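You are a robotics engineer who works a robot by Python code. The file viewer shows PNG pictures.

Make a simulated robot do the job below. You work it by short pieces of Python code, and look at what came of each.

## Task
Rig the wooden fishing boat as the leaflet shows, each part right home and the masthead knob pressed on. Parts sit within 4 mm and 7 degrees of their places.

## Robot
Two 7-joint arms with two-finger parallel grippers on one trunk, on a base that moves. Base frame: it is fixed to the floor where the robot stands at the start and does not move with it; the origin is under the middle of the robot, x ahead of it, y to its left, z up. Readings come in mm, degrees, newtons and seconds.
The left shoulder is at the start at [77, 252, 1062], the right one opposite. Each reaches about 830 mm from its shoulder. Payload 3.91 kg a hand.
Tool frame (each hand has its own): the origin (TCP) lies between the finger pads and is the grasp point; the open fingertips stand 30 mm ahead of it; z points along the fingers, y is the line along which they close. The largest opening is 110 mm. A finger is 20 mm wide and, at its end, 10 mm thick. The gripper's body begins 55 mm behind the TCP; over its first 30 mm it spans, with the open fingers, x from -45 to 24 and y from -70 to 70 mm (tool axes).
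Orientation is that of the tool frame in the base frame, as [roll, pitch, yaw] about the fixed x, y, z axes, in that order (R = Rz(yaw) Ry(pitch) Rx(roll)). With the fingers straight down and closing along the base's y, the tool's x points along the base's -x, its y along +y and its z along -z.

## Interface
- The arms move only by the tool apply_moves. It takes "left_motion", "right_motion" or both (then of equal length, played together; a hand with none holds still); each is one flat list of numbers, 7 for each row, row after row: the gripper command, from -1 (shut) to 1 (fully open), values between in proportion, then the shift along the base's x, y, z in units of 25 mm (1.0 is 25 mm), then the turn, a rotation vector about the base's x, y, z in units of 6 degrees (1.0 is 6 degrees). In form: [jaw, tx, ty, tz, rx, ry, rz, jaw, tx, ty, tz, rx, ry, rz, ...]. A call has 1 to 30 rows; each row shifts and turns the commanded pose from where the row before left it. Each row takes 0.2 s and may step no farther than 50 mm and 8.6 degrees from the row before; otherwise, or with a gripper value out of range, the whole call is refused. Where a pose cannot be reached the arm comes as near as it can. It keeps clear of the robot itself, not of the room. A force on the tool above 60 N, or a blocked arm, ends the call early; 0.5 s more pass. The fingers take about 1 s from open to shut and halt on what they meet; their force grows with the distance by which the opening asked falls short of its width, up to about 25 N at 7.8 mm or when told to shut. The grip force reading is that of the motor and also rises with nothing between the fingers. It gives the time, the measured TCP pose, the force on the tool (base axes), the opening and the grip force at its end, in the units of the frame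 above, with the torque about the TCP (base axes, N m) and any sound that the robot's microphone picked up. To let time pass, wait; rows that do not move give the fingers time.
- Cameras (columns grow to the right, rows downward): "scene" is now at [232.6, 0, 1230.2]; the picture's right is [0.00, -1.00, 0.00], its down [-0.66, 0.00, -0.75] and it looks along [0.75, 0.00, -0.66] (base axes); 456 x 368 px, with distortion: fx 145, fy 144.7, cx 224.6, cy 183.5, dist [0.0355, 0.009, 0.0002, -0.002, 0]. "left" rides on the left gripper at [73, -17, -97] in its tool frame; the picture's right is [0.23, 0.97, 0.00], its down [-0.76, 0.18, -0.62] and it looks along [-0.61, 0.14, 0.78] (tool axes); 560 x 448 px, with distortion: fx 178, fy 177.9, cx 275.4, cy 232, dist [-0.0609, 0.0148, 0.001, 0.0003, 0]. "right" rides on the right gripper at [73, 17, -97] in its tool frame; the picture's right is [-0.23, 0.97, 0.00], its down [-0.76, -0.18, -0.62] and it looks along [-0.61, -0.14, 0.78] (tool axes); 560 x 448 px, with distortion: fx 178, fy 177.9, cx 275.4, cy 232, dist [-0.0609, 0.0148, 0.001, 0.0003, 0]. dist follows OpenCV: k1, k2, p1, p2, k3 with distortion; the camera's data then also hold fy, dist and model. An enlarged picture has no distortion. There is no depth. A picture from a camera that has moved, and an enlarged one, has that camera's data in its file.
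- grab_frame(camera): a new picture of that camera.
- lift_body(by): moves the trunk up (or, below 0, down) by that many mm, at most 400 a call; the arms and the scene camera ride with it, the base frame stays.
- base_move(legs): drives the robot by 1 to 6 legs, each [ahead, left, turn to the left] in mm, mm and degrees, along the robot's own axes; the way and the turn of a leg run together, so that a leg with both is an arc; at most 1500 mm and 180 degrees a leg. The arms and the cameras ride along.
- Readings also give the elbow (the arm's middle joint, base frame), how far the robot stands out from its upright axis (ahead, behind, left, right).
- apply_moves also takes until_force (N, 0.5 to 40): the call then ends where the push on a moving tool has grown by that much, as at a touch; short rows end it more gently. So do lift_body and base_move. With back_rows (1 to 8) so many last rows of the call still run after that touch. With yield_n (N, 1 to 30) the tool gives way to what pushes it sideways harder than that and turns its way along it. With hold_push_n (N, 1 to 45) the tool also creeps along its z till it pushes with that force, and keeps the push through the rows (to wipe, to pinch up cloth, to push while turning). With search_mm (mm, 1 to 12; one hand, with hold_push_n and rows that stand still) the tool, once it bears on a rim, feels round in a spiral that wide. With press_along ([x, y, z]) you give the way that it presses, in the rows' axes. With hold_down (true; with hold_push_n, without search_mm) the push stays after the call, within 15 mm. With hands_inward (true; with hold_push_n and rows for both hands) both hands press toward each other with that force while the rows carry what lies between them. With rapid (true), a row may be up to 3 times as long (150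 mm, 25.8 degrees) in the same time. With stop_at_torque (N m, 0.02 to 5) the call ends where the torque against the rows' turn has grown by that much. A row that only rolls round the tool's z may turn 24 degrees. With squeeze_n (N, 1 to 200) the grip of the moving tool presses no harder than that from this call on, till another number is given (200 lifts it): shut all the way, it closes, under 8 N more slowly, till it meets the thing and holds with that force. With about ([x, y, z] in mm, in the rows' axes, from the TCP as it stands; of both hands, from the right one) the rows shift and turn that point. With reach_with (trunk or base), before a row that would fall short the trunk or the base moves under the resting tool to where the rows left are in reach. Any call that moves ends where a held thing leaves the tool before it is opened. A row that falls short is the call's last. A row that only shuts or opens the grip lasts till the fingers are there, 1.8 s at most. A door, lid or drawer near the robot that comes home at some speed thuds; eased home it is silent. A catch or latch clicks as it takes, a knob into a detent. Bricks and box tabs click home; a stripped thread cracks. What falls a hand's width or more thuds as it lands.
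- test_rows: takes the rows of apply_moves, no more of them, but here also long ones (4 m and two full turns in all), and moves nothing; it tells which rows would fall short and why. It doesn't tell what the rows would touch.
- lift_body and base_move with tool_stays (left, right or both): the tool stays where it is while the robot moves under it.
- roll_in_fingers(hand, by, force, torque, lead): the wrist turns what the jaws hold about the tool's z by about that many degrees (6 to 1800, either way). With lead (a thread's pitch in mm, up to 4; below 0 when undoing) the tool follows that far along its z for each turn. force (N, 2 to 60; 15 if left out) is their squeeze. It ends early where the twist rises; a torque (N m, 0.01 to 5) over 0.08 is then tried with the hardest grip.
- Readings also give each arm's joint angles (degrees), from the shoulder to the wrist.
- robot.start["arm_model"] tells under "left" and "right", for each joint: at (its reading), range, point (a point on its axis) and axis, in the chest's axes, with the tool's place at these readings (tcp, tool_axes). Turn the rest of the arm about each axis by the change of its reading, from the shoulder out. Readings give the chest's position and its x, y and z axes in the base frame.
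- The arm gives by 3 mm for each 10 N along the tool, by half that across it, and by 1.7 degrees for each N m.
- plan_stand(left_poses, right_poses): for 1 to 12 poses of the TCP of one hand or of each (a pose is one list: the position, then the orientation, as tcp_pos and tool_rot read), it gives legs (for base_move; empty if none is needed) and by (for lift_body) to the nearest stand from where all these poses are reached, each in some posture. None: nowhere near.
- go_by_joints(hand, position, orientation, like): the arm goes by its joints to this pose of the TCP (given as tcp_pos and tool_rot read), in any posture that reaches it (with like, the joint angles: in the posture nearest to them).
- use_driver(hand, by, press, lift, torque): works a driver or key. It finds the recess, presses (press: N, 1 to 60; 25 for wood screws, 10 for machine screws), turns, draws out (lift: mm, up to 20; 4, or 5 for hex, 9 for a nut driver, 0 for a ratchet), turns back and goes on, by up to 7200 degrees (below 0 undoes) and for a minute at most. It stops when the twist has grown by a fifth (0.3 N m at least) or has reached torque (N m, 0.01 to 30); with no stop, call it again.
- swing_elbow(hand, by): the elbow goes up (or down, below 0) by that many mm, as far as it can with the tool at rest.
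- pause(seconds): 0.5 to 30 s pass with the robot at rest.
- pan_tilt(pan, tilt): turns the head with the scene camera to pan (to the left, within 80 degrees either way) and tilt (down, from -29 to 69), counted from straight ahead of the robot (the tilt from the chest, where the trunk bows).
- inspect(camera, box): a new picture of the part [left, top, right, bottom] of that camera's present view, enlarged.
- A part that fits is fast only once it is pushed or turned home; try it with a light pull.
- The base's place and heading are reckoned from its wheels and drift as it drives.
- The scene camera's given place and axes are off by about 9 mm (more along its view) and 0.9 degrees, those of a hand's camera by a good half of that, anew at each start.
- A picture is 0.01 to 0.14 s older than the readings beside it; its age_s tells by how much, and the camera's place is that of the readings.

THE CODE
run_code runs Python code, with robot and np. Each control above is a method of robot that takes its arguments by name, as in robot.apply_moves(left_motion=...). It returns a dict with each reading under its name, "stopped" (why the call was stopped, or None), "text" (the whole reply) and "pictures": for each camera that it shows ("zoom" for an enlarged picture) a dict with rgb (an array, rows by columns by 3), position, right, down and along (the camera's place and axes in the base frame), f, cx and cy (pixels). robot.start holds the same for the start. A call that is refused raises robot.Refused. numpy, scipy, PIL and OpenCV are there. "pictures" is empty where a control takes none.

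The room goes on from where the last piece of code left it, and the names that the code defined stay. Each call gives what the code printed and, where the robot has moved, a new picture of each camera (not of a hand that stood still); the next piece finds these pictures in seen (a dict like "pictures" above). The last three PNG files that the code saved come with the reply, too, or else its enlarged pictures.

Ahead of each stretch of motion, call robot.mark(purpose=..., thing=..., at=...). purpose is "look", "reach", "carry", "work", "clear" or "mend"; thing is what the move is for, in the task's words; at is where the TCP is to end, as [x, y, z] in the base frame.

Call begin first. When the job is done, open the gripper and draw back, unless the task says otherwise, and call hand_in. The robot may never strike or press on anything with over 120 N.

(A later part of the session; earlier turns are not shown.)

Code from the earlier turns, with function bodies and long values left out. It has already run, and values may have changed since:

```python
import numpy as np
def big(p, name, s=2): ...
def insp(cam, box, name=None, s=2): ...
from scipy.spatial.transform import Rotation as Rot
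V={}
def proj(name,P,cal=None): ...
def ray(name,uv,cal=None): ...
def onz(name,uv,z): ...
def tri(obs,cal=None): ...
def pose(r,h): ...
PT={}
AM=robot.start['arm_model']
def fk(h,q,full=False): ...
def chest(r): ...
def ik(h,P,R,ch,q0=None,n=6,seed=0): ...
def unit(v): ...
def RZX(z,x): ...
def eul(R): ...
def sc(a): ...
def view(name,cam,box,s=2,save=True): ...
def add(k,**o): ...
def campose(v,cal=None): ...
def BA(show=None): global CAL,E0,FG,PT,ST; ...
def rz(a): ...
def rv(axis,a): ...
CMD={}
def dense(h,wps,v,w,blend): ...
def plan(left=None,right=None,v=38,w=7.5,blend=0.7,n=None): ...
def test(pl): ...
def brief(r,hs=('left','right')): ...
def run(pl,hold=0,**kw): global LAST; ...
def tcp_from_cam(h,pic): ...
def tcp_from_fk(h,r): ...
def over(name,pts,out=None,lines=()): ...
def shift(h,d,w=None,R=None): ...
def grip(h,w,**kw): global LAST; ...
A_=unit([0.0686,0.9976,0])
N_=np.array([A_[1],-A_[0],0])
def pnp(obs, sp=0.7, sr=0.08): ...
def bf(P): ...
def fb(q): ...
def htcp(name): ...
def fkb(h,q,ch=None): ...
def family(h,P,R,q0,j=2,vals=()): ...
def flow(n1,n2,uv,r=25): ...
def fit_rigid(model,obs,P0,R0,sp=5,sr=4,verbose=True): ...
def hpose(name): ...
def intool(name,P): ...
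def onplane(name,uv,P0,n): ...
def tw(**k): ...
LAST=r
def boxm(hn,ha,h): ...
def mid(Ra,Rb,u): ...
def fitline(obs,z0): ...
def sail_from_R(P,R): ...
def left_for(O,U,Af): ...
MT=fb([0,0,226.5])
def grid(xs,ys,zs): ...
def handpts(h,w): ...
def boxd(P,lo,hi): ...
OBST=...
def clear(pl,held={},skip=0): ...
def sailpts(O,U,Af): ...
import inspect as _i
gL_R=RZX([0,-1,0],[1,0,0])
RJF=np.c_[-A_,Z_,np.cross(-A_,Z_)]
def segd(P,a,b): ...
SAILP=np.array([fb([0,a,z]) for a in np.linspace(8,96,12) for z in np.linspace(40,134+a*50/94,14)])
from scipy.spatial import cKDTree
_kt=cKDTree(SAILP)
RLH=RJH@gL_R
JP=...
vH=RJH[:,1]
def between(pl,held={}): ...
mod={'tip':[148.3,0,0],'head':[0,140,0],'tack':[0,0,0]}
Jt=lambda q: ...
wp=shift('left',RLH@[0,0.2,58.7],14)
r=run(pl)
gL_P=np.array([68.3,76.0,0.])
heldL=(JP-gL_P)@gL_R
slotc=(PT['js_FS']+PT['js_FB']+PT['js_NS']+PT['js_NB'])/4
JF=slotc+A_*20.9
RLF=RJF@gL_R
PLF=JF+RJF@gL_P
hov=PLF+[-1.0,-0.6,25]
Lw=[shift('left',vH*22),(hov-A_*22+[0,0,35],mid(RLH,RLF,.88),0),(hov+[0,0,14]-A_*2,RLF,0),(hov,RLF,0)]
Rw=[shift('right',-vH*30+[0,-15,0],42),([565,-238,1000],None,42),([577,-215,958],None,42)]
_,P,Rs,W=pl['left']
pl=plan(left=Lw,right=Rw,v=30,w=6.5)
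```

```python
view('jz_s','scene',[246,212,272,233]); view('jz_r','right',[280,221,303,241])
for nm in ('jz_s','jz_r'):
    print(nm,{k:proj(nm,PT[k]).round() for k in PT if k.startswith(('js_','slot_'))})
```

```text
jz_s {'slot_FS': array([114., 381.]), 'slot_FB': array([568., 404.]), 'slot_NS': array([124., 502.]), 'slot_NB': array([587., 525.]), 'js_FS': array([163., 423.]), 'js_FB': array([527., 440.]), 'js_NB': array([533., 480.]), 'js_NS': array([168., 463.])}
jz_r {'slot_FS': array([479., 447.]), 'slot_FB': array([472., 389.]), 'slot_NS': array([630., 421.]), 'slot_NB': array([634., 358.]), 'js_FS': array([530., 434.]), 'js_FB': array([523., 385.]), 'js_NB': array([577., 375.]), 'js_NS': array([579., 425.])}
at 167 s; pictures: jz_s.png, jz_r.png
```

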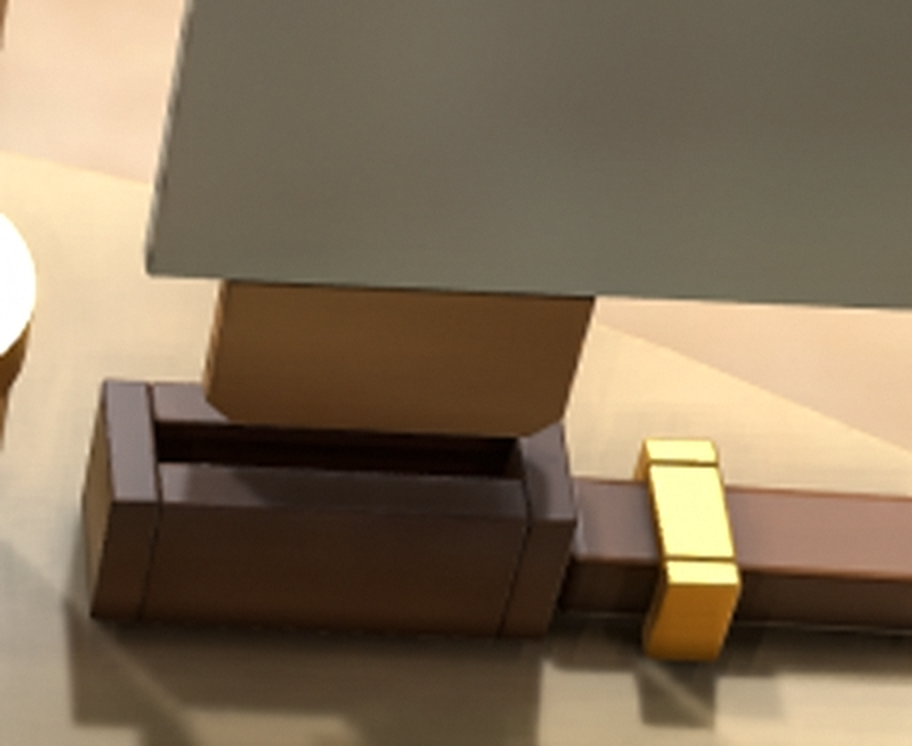

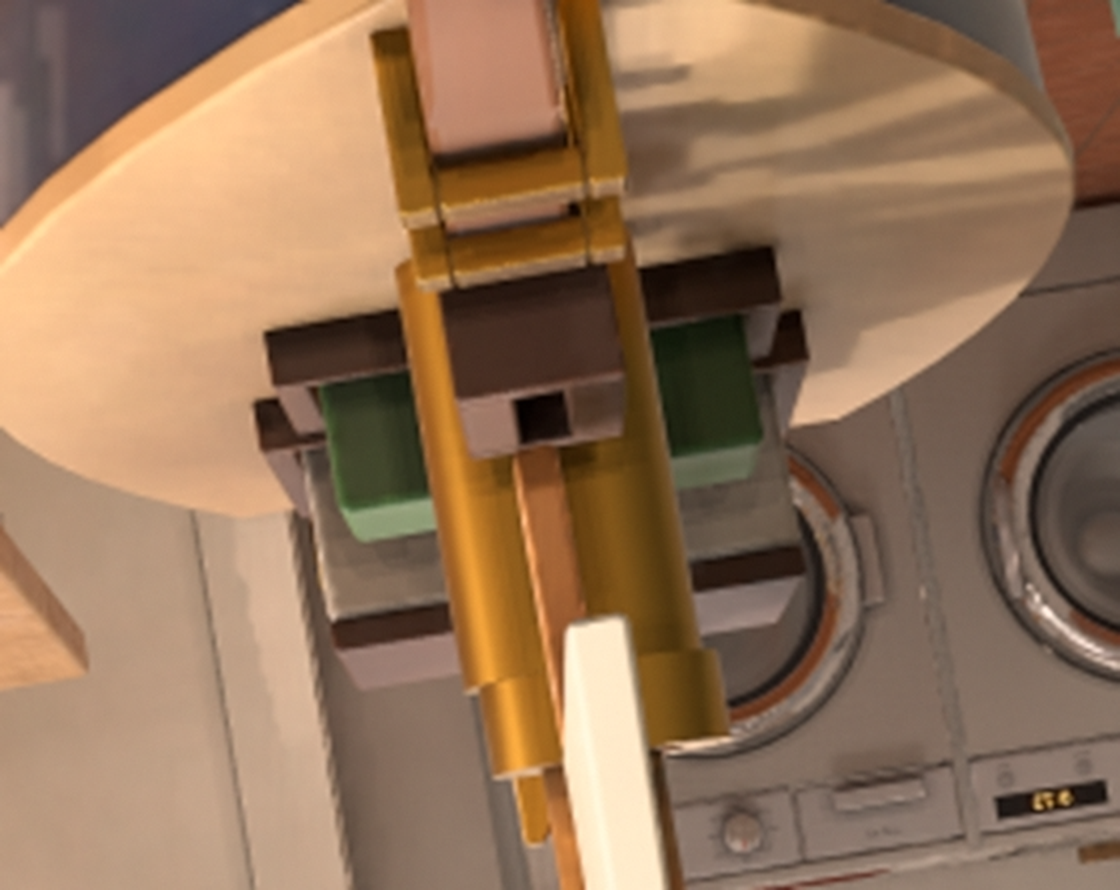

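```python
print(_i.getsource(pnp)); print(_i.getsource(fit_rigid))
pnp({'jz_s':dict(slot_FS=(105,381),slot_NS=(112,500),slot_NB=(576,521),js_FS=(155,422),js_NS=(159,462),js_NB=(524,479))},1.5,0.1)
pnp({'jz_r':dict(slot_FB=(459,400),slot_NB=(626,372),slot_FS=(470,459),slot_NS=(622,434),js_FB=(513,400),js_NB=(565,390),js_FS=(519,445),js_NS=(569,436))},1.5,0.1)
for k,uv in dict(fB=(518,453),nB=(557,446),f2=(546,622),n2=(584,616),fA=(512,457)).items():
    a=-54.5 if k!='fA' else -30
    print(k,bf(onplane('jz_r',uv,fb([0,a,0]),A_)))
for n0 in (-1.0,):
  for k,uv in dict(tack=(152,274),rootA=(226,282),rootB=(595,296),cA=(209,402),bA=(231,421),bB=(526,437),cB=(563,418)).items():
    print(k,bf(onplane('jz_s',uv,fb([n0,0,0]),N_)))
for k,uv in dict(tack=(288,523),tip=(777,545),head=(344,178)).items(): print(k,bf(onplane('ji_s',uv,fb([-1,0,0]),N_)))
print({k:bf(PT[k]).round(1) for k in PT if k.startswith('js_')})
print('tip n',bf(onplane('jz_r',(595,620),fb([0,-167,0]),A_)))
```

```text
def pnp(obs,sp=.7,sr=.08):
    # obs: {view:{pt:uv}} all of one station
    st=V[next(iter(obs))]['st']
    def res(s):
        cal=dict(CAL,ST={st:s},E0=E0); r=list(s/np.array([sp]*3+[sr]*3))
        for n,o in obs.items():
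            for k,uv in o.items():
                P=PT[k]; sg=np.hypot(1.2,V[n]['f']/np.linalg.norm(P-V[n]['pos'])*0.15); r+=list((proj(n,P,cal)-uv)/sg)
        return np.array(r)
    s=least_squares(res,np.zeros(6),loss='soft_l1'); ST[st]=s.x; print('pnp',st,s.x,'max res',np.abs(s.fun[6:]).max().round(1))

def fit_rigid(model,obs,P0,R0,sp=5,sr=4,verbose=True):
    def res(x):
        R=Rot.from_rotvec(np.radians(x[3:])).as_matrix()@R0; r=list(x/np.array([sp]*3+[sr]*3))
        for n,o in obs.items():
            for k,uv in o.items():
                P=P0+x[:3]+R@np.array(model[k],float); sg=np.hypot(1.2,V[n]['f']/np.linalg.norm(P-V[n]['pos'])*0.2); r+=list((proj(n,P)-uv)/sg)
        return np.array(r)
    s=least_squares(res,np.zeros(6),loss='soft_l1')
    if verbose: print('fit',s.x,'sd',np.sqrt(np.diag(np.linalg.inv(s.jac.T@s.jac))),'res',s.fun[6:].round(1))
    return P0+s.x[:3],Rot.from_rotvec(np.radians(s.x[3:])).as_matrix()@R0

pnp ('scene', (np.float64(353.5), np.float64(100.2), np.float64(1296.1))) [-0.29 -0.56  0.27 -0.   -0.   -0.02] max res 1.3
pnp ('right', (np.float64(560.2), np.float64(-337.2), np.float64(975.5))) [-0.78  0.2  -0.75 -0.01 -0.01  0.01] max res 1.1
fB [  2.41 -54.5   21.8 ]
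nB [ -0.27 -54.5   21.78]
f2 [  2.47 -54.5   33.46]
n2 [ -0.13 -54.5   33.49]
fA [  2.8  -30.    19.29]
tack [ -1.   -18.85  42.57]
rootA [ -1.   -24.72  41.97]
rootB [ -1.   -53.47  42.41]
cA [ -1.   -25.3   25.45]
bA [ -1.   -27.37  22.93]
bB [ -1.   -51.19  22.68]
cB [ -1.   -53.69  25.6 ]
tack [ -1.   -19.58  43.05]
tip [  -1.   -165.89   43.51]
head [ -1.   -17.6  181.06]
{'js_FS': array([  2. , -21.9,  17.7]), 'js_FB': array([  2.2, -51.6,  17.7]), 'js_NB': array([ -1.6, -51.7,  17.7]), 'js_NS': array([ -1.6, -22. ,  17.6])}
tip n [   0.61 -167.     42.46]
at 167 s; pictures: none, as the robot has not moved
```

```python
wp=shift('left',A_*2.8-N_*0.85+[0,0,-2.0])
robot.mark(purpose='carry',thing='jib',at=(wp[0]+[0,0,-20]).tolist())
run(plan(left=[wp],v=4))
view('jy_s','scene',[246,212,272,233]); view('jy_r','right',[280,221,303,241])
```

```text
t 167.4 stopped: None chest [188.9, 99.3, 1133.4]
left [ 582.4  -17.  1036.5] err [ 1.78 -1.19  0.42] [-0.03 -0.5   0.03] F [0.0, 0.3, -1.0] T [-0.02, 0.05, -0.05] w 2.1 g 25.0 q [126.0, -6.8, -81.3, 78.1, -84.0, 99.2, -8.1]
  >> left joints allow a turn about the tool's z of: [160.0, -180.0]
at 167 s; pictures: scene, left, jy_s.png, jy_r.png
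```

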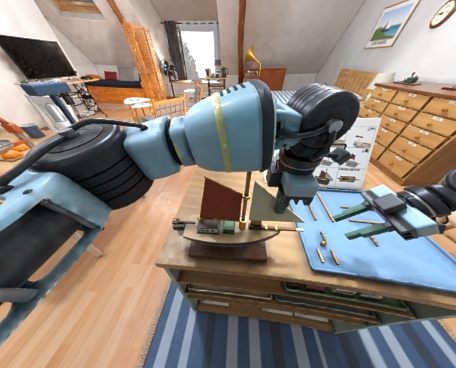

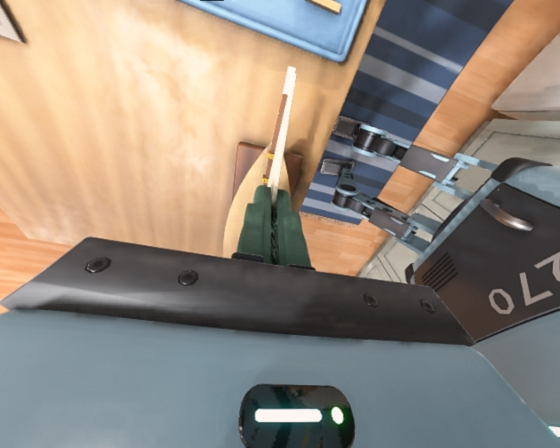

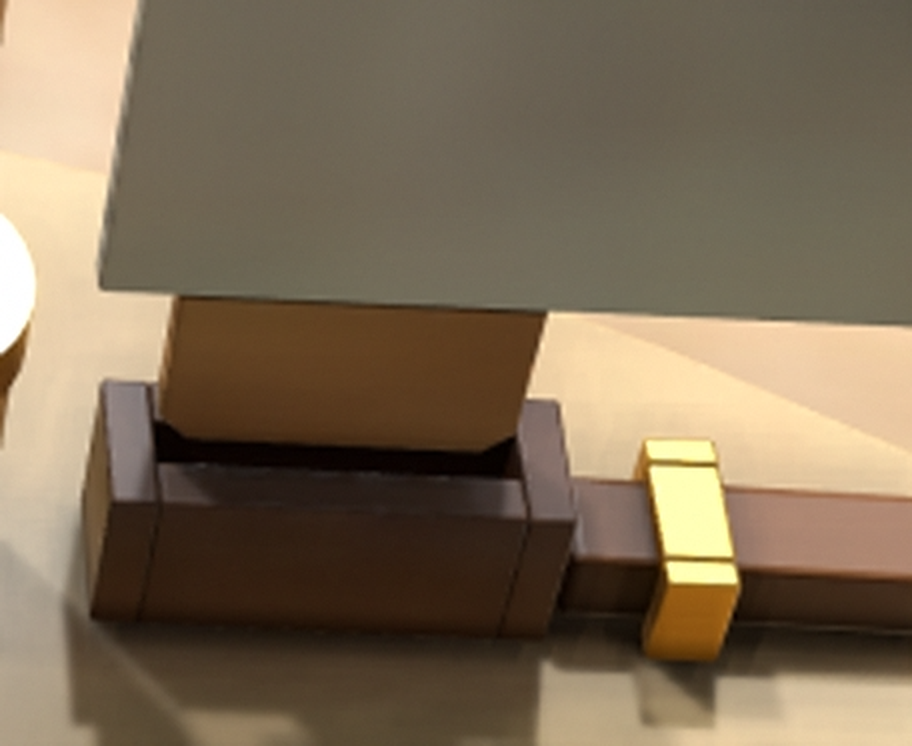

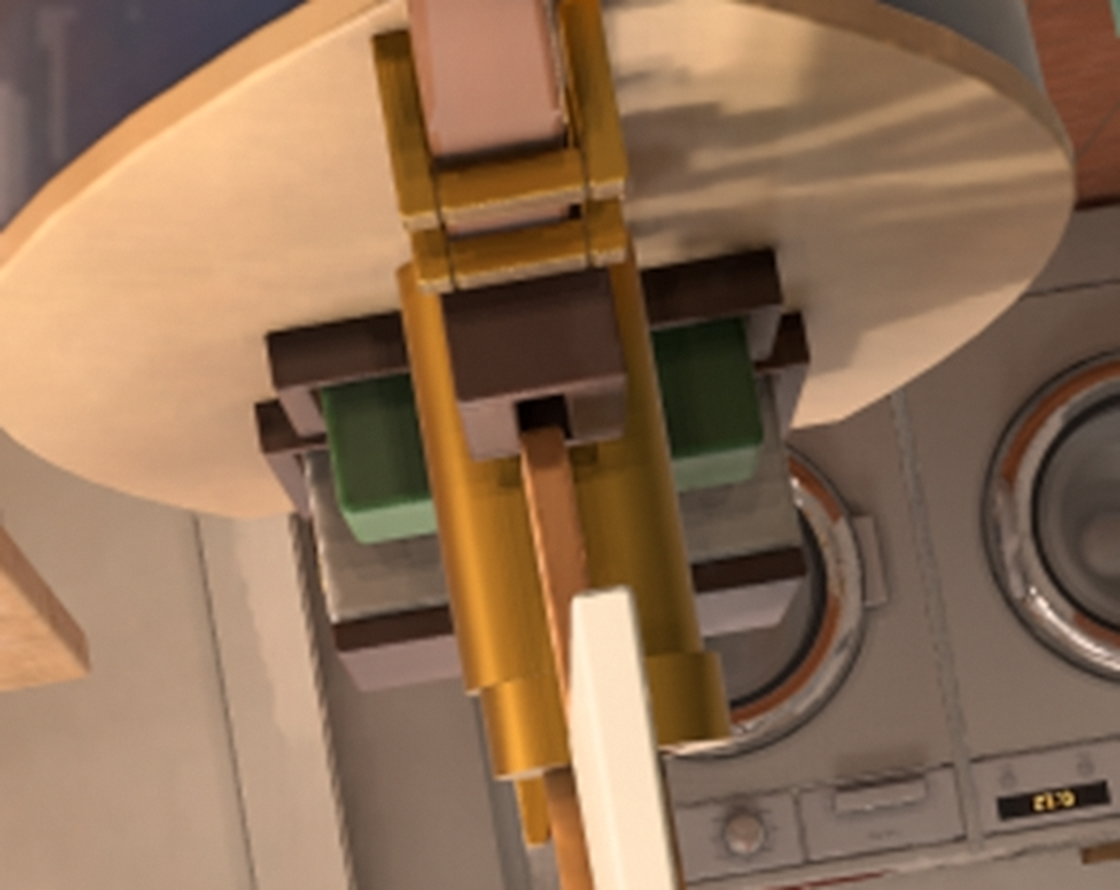

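```python
wp=shift('left',[0,0,-22.5])
robot.mark(purpose='carry',thing='jib',at=wp[0].tolist())
r=run(plan(left=[wp],v=2.6),until_force=2.5)
view('jx_s','scene',[246,212,272,233]); view('jx_r','right',[280,221,303,241]); view('jx_s2','scene',[225,160,315,245])
```

```text
t 168.6 stopped: stopped in row 3 (left hand): the force on the tool changed by as much as was asked; the commanded pose now lies on the row's line, as far along as the tool got chest [188.8, 99.3, 1133.4]
left [ 581.8  -16.3 1035.2] err [0. 0. 0.] [0. 0. 0.] F [-0.6, 0.0, 0.5] T [0.06, -0.01, -0.03] w 2.1 g 25.4 q [125.9, -6.9, -81.5, 78.1, -84.1, 99.1, -8.1]
  >> left joints allow a turn about the tool's z of: [160.0, -180.0]
  >> stopped in row 3 (left hand): the force on the tool changed by as much as was asked; the commanded pose now lies on the row's line, as far along as the tool got
at 169 s; pictures: scene, jx_s.png, jx_r.png, jx_s2.png
```

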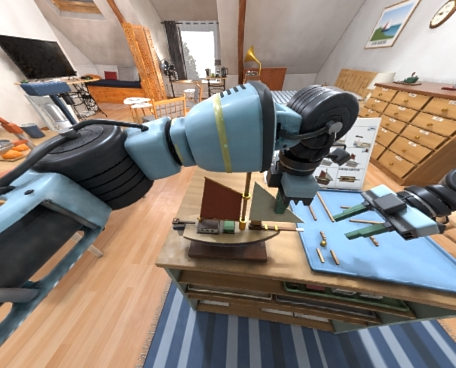

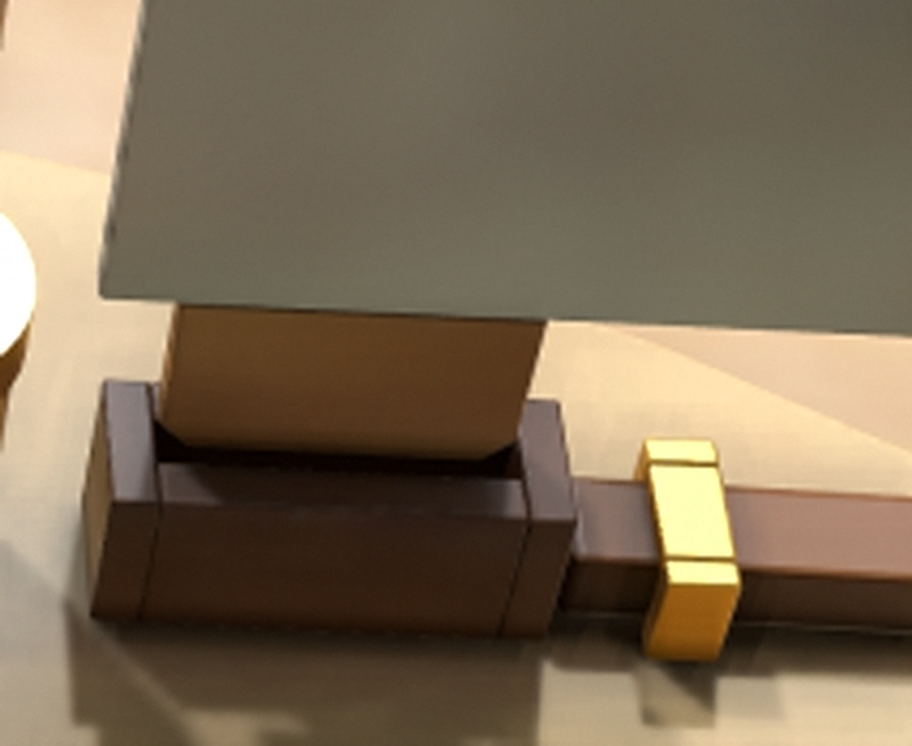

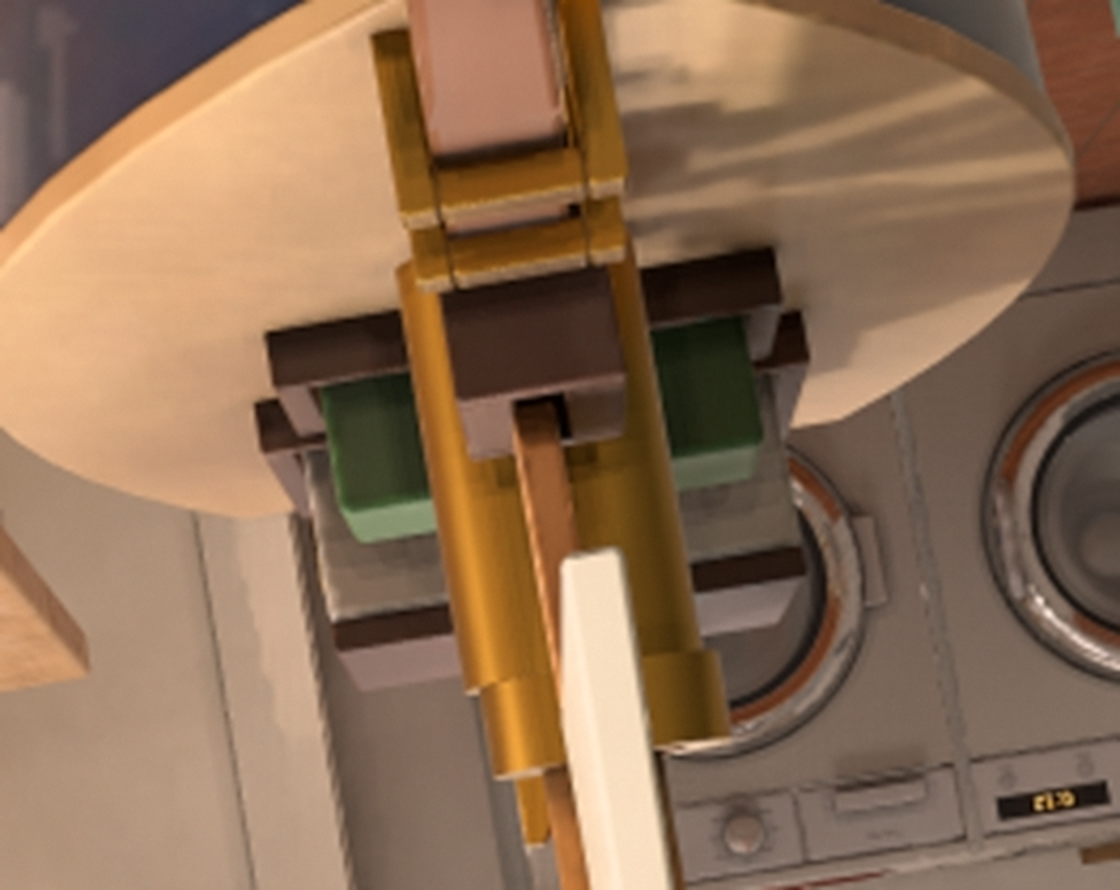

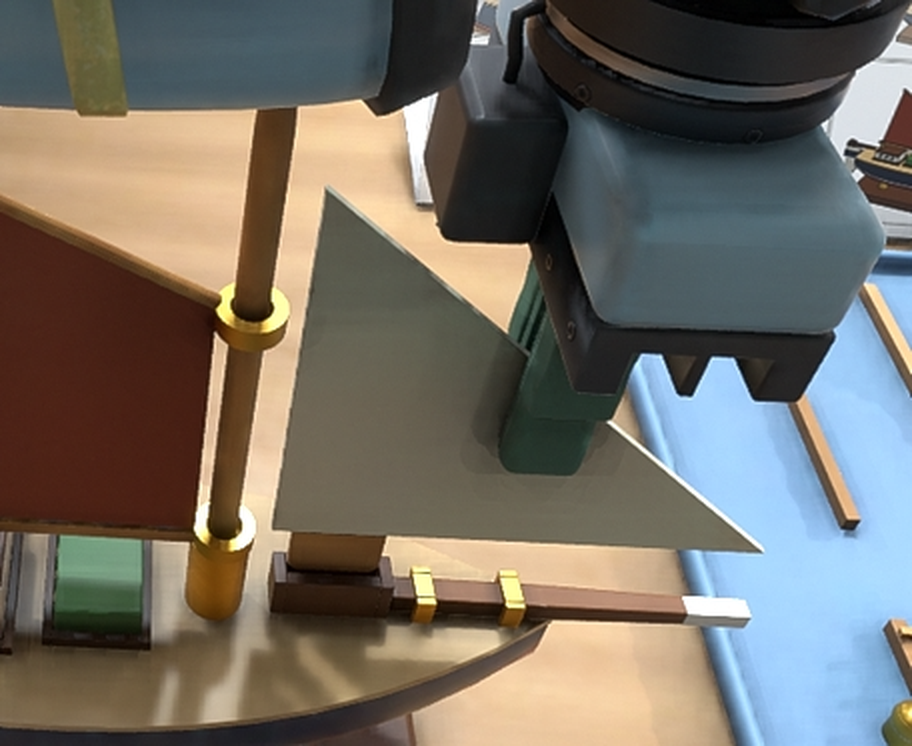

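```python
p0=CMD['left'][0].copy()
robot.mark(purpose='carry',thing='jib',at=(p0-N_*0.7+[0,0,-19]).tolist())
def rawrows(h,steps,w=None):
    w=CMD[h][2] if w is None else w; P=CMD[h][0]+np.r_[[np.zeros(3)],np.cumsum(steps,axis=0)]
    rows=np.c_[np.full(len(steps),np.clip(w/55-1,-1,1)),np.array(steps)/25,np.zeros((len(steps),3))]
    return {h:(rows,P,np.array([CMD[h][1]]*len(P)),np.full(len(P),w))}
st=[-N_*0.4+[0,0,.3],-N_*0.3,[0,0,-.4],[0,0,-.8],[0,0,-1.2],[0,0,-2]]+[[0,0,-2.7]]*5+[[0,0,-1.5]]*2
r=run(rawrows('left',np.array(st,float)),until_force=2.5)
view('jw_s','scene',[246,212,272,233]); view('jw_r','right',[280,221,303,241]); view('jw_s2','scene',[225,160,315,245])
```

```text
t 172.0 stopped: stopped in row 13 (left hand): the force on the tool changed by as much as was asked; the commanded pose now lies on the row's line, as far along as the tool got chest [188.4, 99.4, 1133.4]
left [ 581.8  -16.3 1017.5] err [0. 0. 0.] [0. 0. 0.] F [0.0, -1.0, -0.7] T [-0.01, -0.01, -0.04] w 2.1 g 25.7 q [124.2, -6.6, -82.8, 79.1, -85.4, 97.5, -7.7]
  >> left joints allow a turn about the tool's z of: [160.0, -180.0]
  >> the left forearm leant on something, up to 21 N
  >> stopped in row 13 (left hand): the force on the tool changed by as much as was asked; the commanded pose now lies on the row's line, as far along as the tool got
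at 172 s; pictures: scene, left, jw_s.png, jw_r.png, jw_s2.png
```

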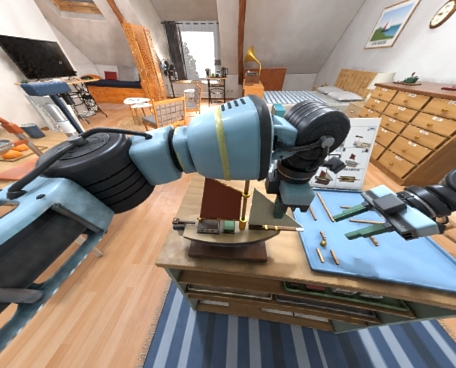

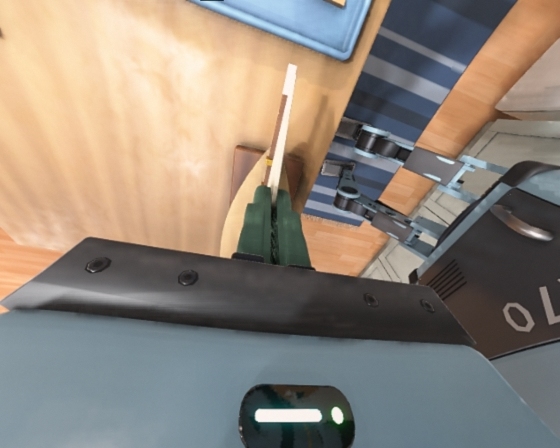

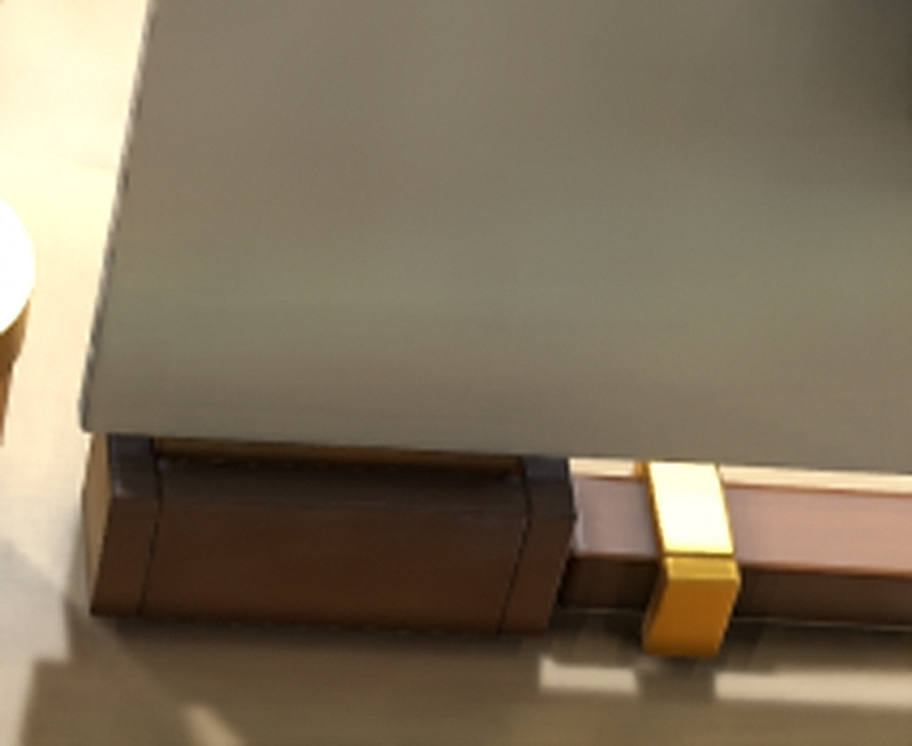

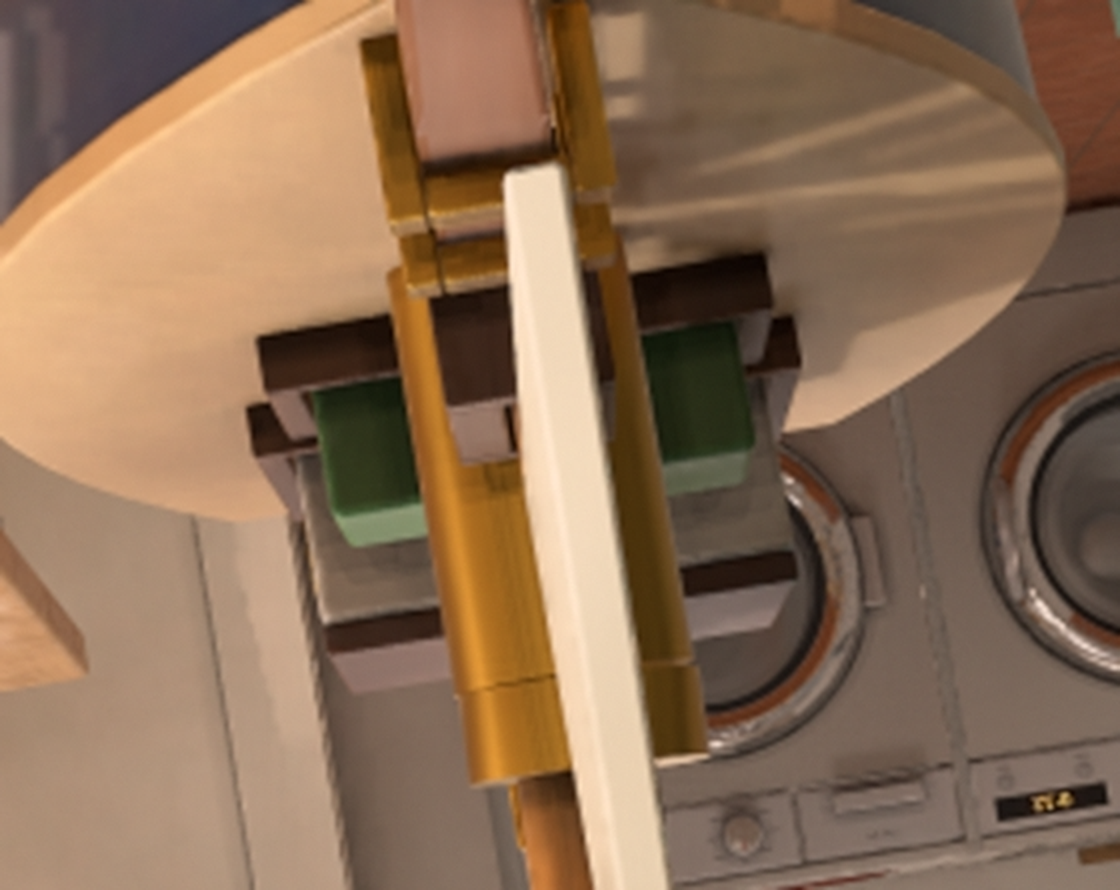

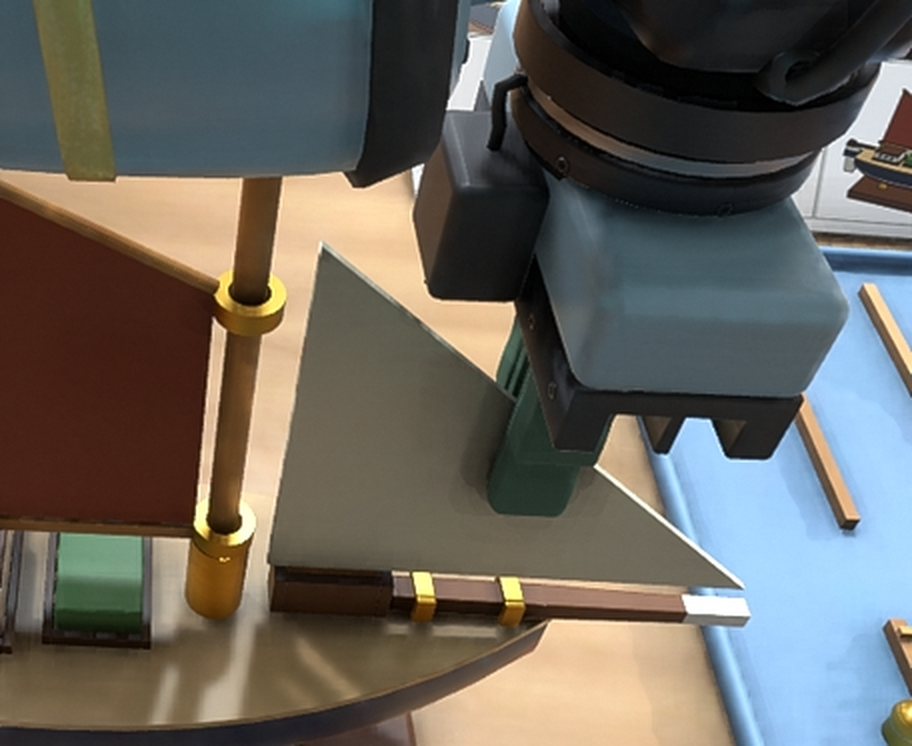

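```python
print(LAST['text'])
def joints(h,q,ch):
    m=AM[h]; pts=np.array(m['point'],float).copy(); ax=np.array(m['axis'],float).copy(); at=np.array(m['at'])
    for i in range(7):
        R=Rot.from_rotvec(ax[i]*np.radians(q[i]-at[i])).as_matrix()
        pts[i+1:]=(pts[i+1:]-pts[i])@R.T+pts[i]; ax[i+1:]=ax[i+1:]@R.T
    return ch[0]+pts@ch[1].T
qL=np.array(LAST['left_joint angles']); Jp=joints('left',qL,chest(LAST)); print(Jp.round())
print('masthead to forearm axis',segd(np.array([MT]),Jp[3],Jp[5]),segd(np.array([MT]),Jp[4],Jp[5]),MT)
view('fa_s','scene',[165,90,355,270])
```

```text
time: 172.0
left_tcp_pos: [581.8, -16.3, 1017.5]
left_tool_rot: [-179.5, -0.1, -93.9]
left_ft_force: [0.0, -1.0, -0.7]
left_ft_torque: [-0.01, -0.01, -0.04]
left_gripper_width: 2.1
left_grasp_force: 25.7
left_joint angles: [124.2, -6.6, -82.8, 79.1, -85.4, 97.5, -7.7]
left_elbow: [532.8, 284.7, 1164.5]
right_tcp_pos: [576.6, -215.8, 958.2]
right_tool_rot: [-179.5, 45.0, -89.5]
right_ft_force: [-0.5, -0.4, 1.2]
right_ft_torque: [0.04, -0.02, -0.02]
right_gripper_width: 41.7
right_grasp_force: 0.1
right_joint angles: [118.1, 80.0, -95.7, 109.1, 130.8, -65.6, -72.4]
right_elbow: [296.3, -473.1, 1122.4]
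left joints allow a turn about the tool's z of: [160.0, -180.0]
the left forearm leant on something, up to 21 N
trunk travel left (down, up): [-388.0, 126.0]
robot x, y, heading: [137.8, 96.7, 0.1]
stands out: [498.0, 296.0, 313.0, 640.0]
chest position: [188.4, 99.4, 1133.4]
chest axes: [[0.8839, 0.0025, -0.4677], [-0.0029, 1.0, 0.0], [0.4677, 0.0014, 0.8839]]
head pan, tilt: [0.0, 41.0]
stopped in row 13 (left hand): the force on the tool changed by as much as was asked; the commanded pose now lies on the row's line, as far along as the tool got
[[ 206.  281. 1124.]
 [ 205.  351. 1124.]
 [ 304.  340. 1135.]
 [ 530.  285. 1164.]
 [ 566.  190. 1179.]
 [ 580.  -17. 1207.]
 [ 580.  -17. 1152.]]
masthead to forearm axis [53.29] [51.08] [ 587.82   65.97 1145.9 ]
at 172 s; pictures: fa_s.png
```

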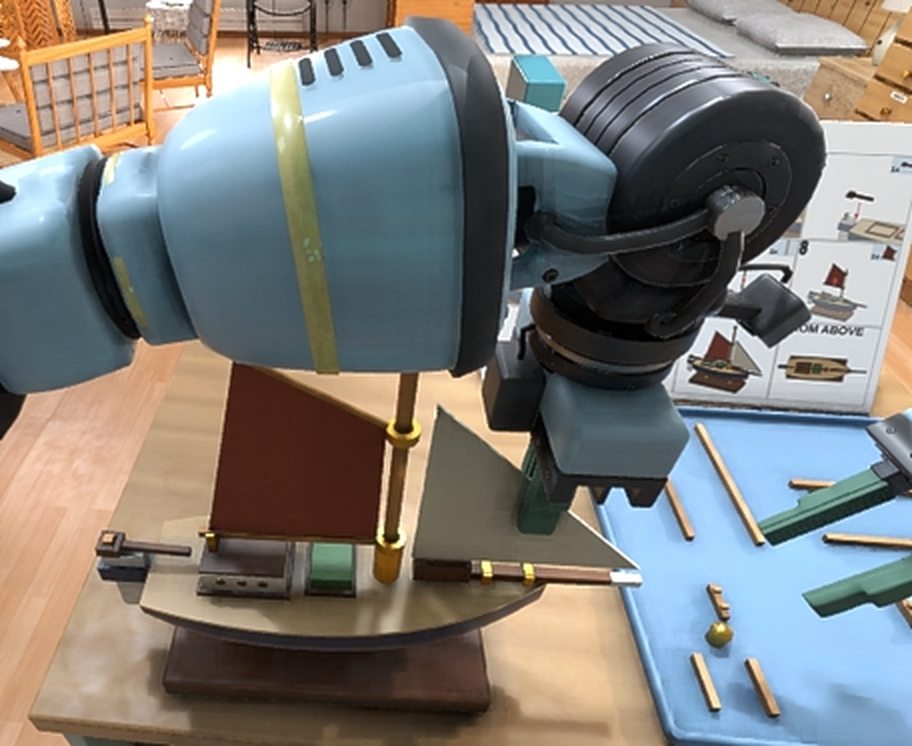

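```python
JW=fb([0.3,-16,20])+JP@RJF.T; _kj=cKDTree(np.array([fb([0.3,-16-u,20+v]) for u in np.linspace(0,148,50) for v in np.linspace(0,140,48) if u/148+v/140<=1.001])); OBST['jib']=lambda P:_kj.query(P)[0]-1.3
RIG=np.r_[[fb([0,0,z]) for z in np.linspace(0,240,25)],SAILP,JW]
def armclear(pl):
    ch=chest(LAST)
    for h,(rows,P,Rs,W) in pl.items():
        q=np.array(LAST[h+'_joint angles']); o=[]
        for p,R in zip(P,Rs):
            e,q=ik(h,p,R,ch,q,n=1); J=joints(h,q,ch); o.append(round(min(segd(RIG,J[3],J[5]).min(),segd(RIG,J[1],J[3]).min())-55))
        print(h,'arm to rig',o,'end q',q.round())
CMD['left'][2]=16
RLF_=CMD['left'][1]; X_=np.array([1.,0,0])
Lw=[shift('left',[0,0,75]),([575,-25,1175],rv(X_,-25)@RLF,16),([585,60,1220],rv(X_,-45)@RLF,16),([598,240,1180],rv(X_,-68)@RLF,16)]
print((rv(X_,-68)@RLF).round(2))
pl=plan(left=Lw); test(pl); clear(pl); armclear(pl)
CMD['left'][2]=0
view('kn_s','scene',[308,222,346,268]); view('kn_r','right',[185,35,325,115])
```

```text
[[-0.07 -1.    0.  ]
 [-0.37  0.03 -0.93]
 [ 0.92 -0.06 -0.37]]
{'left': 15} every row is in reach
left hand {'mast': (27, 0), 'hull': (68, 0), 'deck': (29, 0), 'leaflet': (295, 0), 'sail': (43, 0), 'jib': (6, 0)}
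left arm to rig [-1, 10, 34, 63, 83, 100, 116, 133, 152, 172, 182, 189, 198, 214, 230, 239] end q [107.  55. -52. 110. -47.  62. -41.]
at 172 s; pictures: scene, kn_s.png, kn_r.png
```

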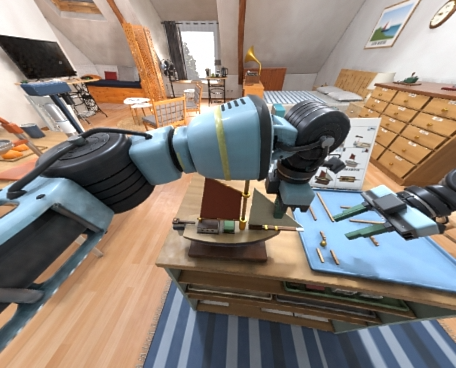

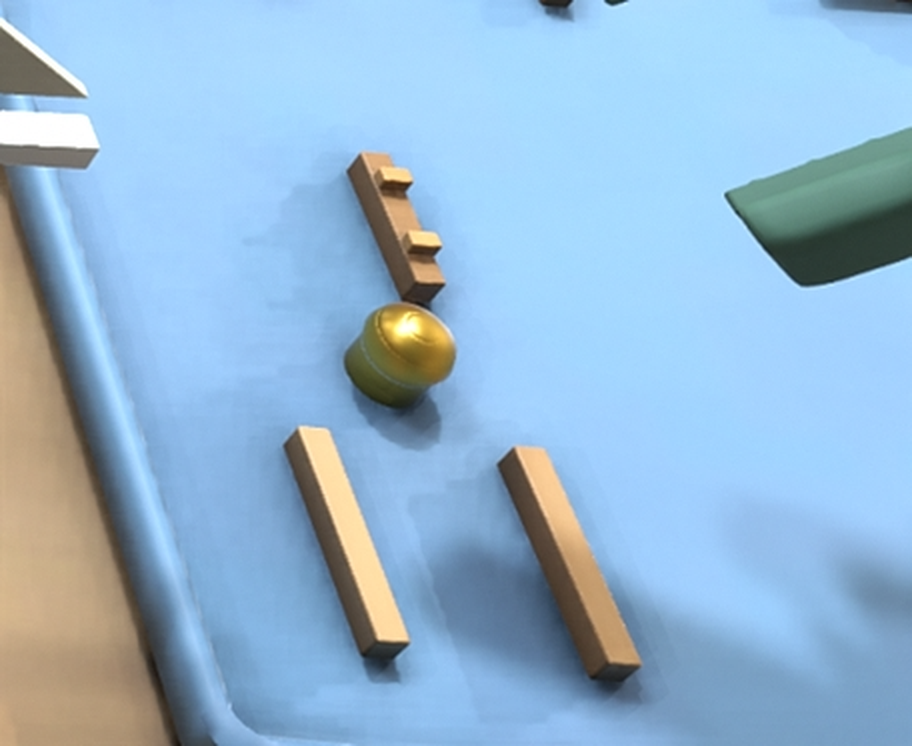

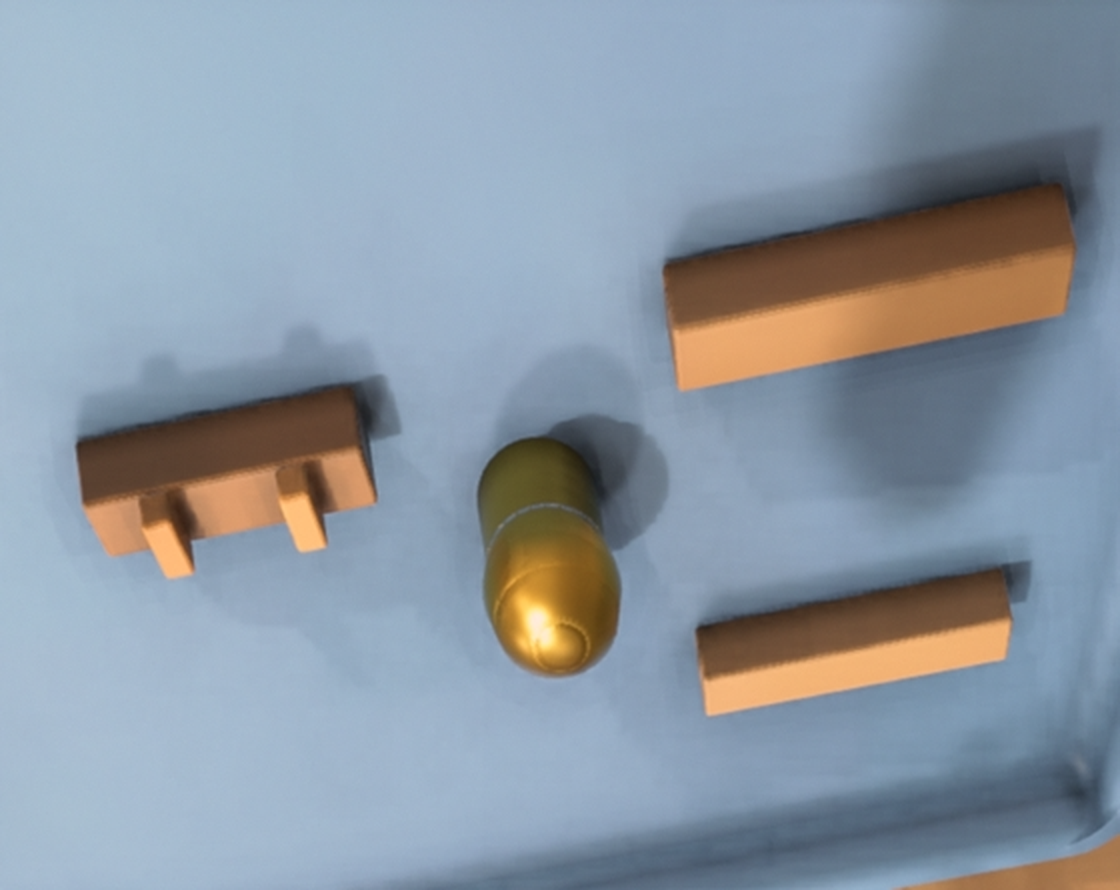

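```python
robot.mark(purpose='clear',thing='jib',at=[598,240,1180])
grip('left',16)
pl=plan(left=Lw,v=34); run(pl)
view('ja_s','scene',[175,135,310,270]); view('ja_s2','scene',[246,212,272,233]); view('ja_r','right',[270,205,315,250])
```

```text
t 172.8 stopped: None chest [189.2, 100.9, 1131.8]
left [ 581.3  -16.  1016. ] err [-0.5  0.3 -1.5] [0. 0. 0.] F [0.2, -0.6, -0.9] T [0.0, 0.02, 0.02] w 16.2 g 0.1 q [124.1, -6.4, -82.8, 79.5, -85.5, 97.5, -7.5]
  >> left joints allow a turn about the tool's z of: [160.0, -180.0]
  >> the left forearm leant on something, up to 6 N
t 176.3 stopped: None chest [189.3, 99.0, 1134.8]
left [ 597.6  241.1 1179.4] err [-0.4  1.1 -0.6] [ 0.01 -0.34  0.  ] F [0.8, 0.5, 0.2] T [0.01, 0.01, -0.03] w 16.2 g 0.0 q [93.8, 47.4, -33.7, 110.1, -58.1, 71.6, -33.0]
  >> left joints allow a turn about the tool's z of: [150.0, -250.0]
  >> the left forearm leant on something, up to 6 N
at 176 s; pictures: scene, left, ja_s.png, ja_s2.png, ja_r.png
```

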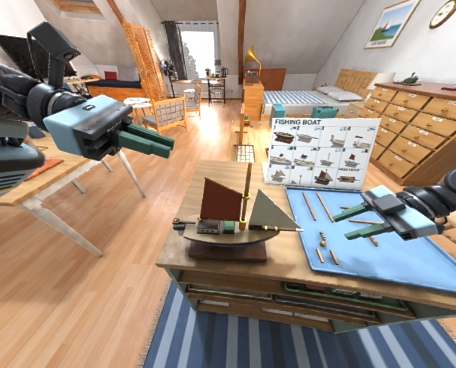

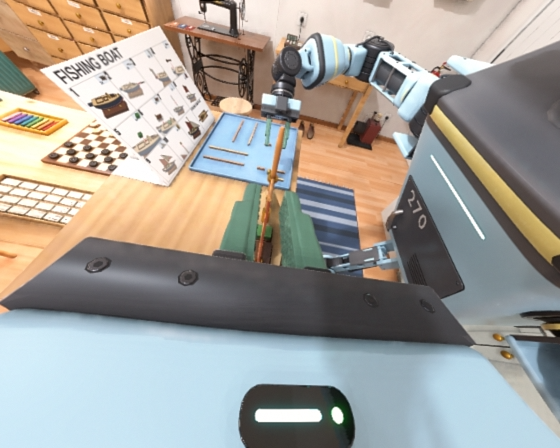

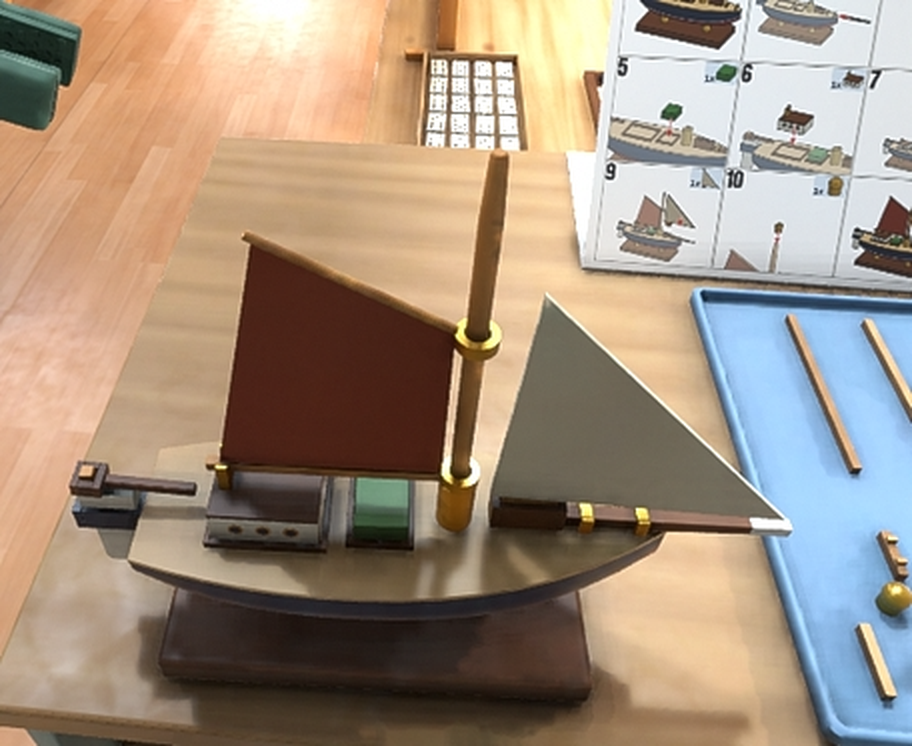

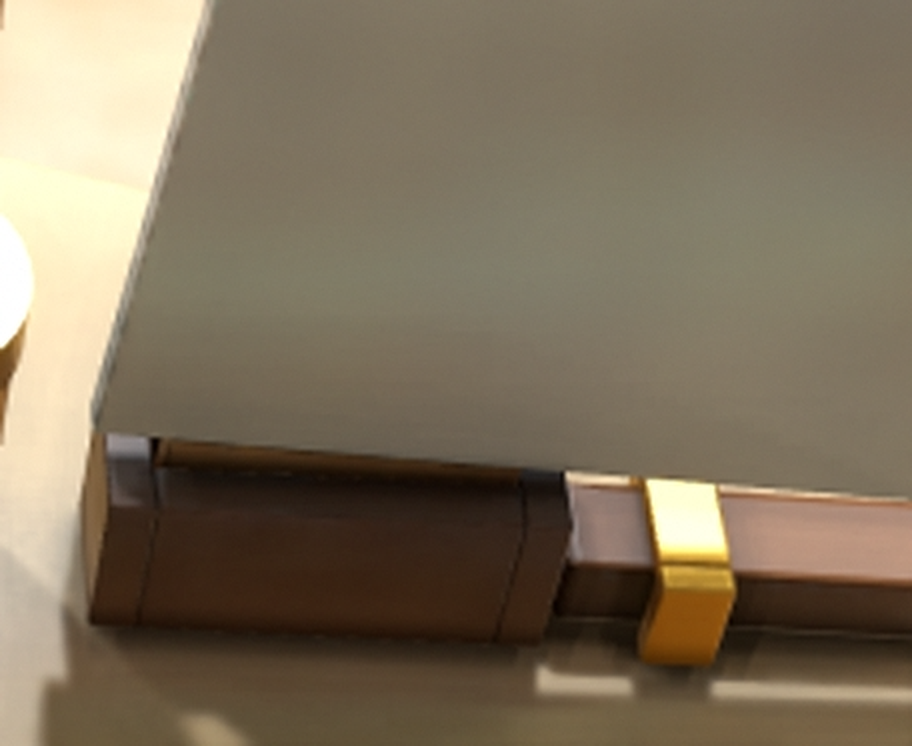

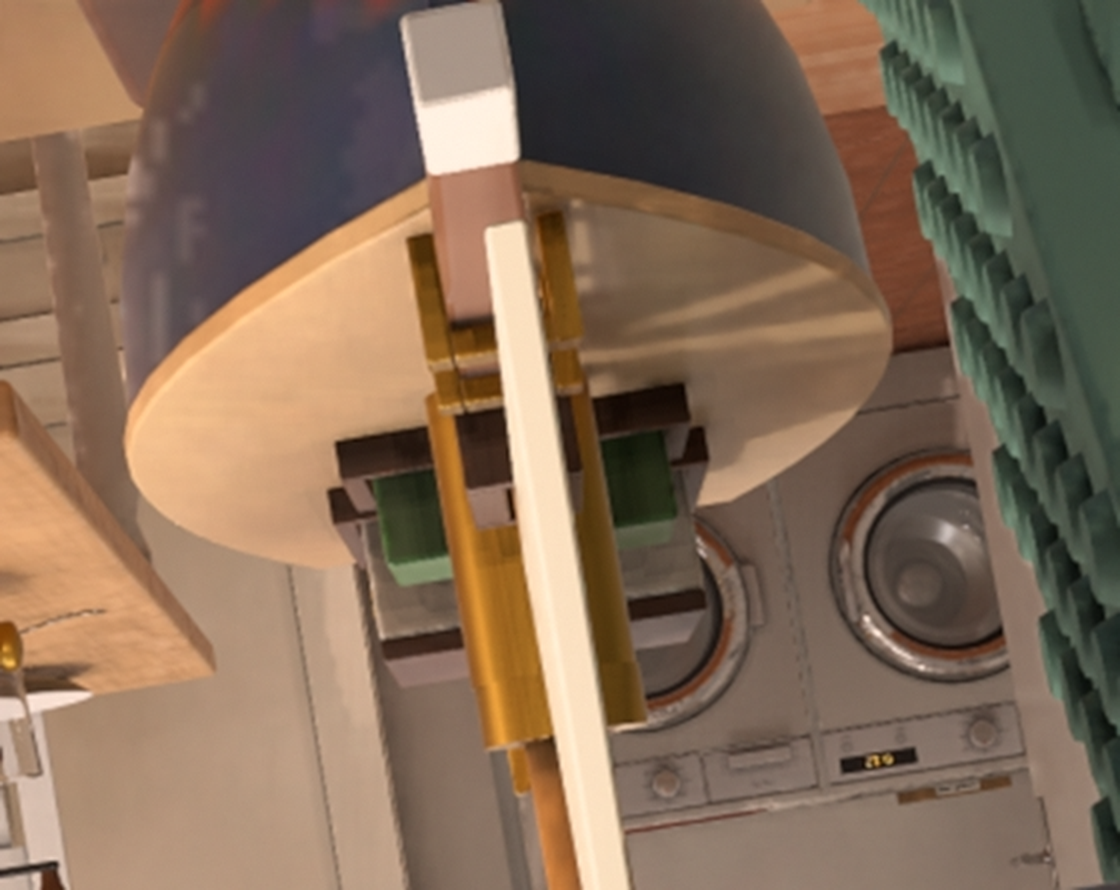

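```python
view('jb1','scene',[244,185,308,238]); view('jb2','scene',[272,215,308,245]); view('lfz','scene',[316,168,366,192])
print(V['ja_s2']['st'],V['jz_s']['st'],V['jb1']['st'])
```

```text
('scene', (np.float64(352.9), np.float64(100.2), np.float64(1298.0))) ('scene', (np.float64(353.5), np.float64(100.2), np.float64(1296.1))) ('scene', (np.float64(352.9), np.float64(100.2), np.float64(1298.0)))
at 176 s; pictures: jb1.png, jb2.png, lfz.png
```

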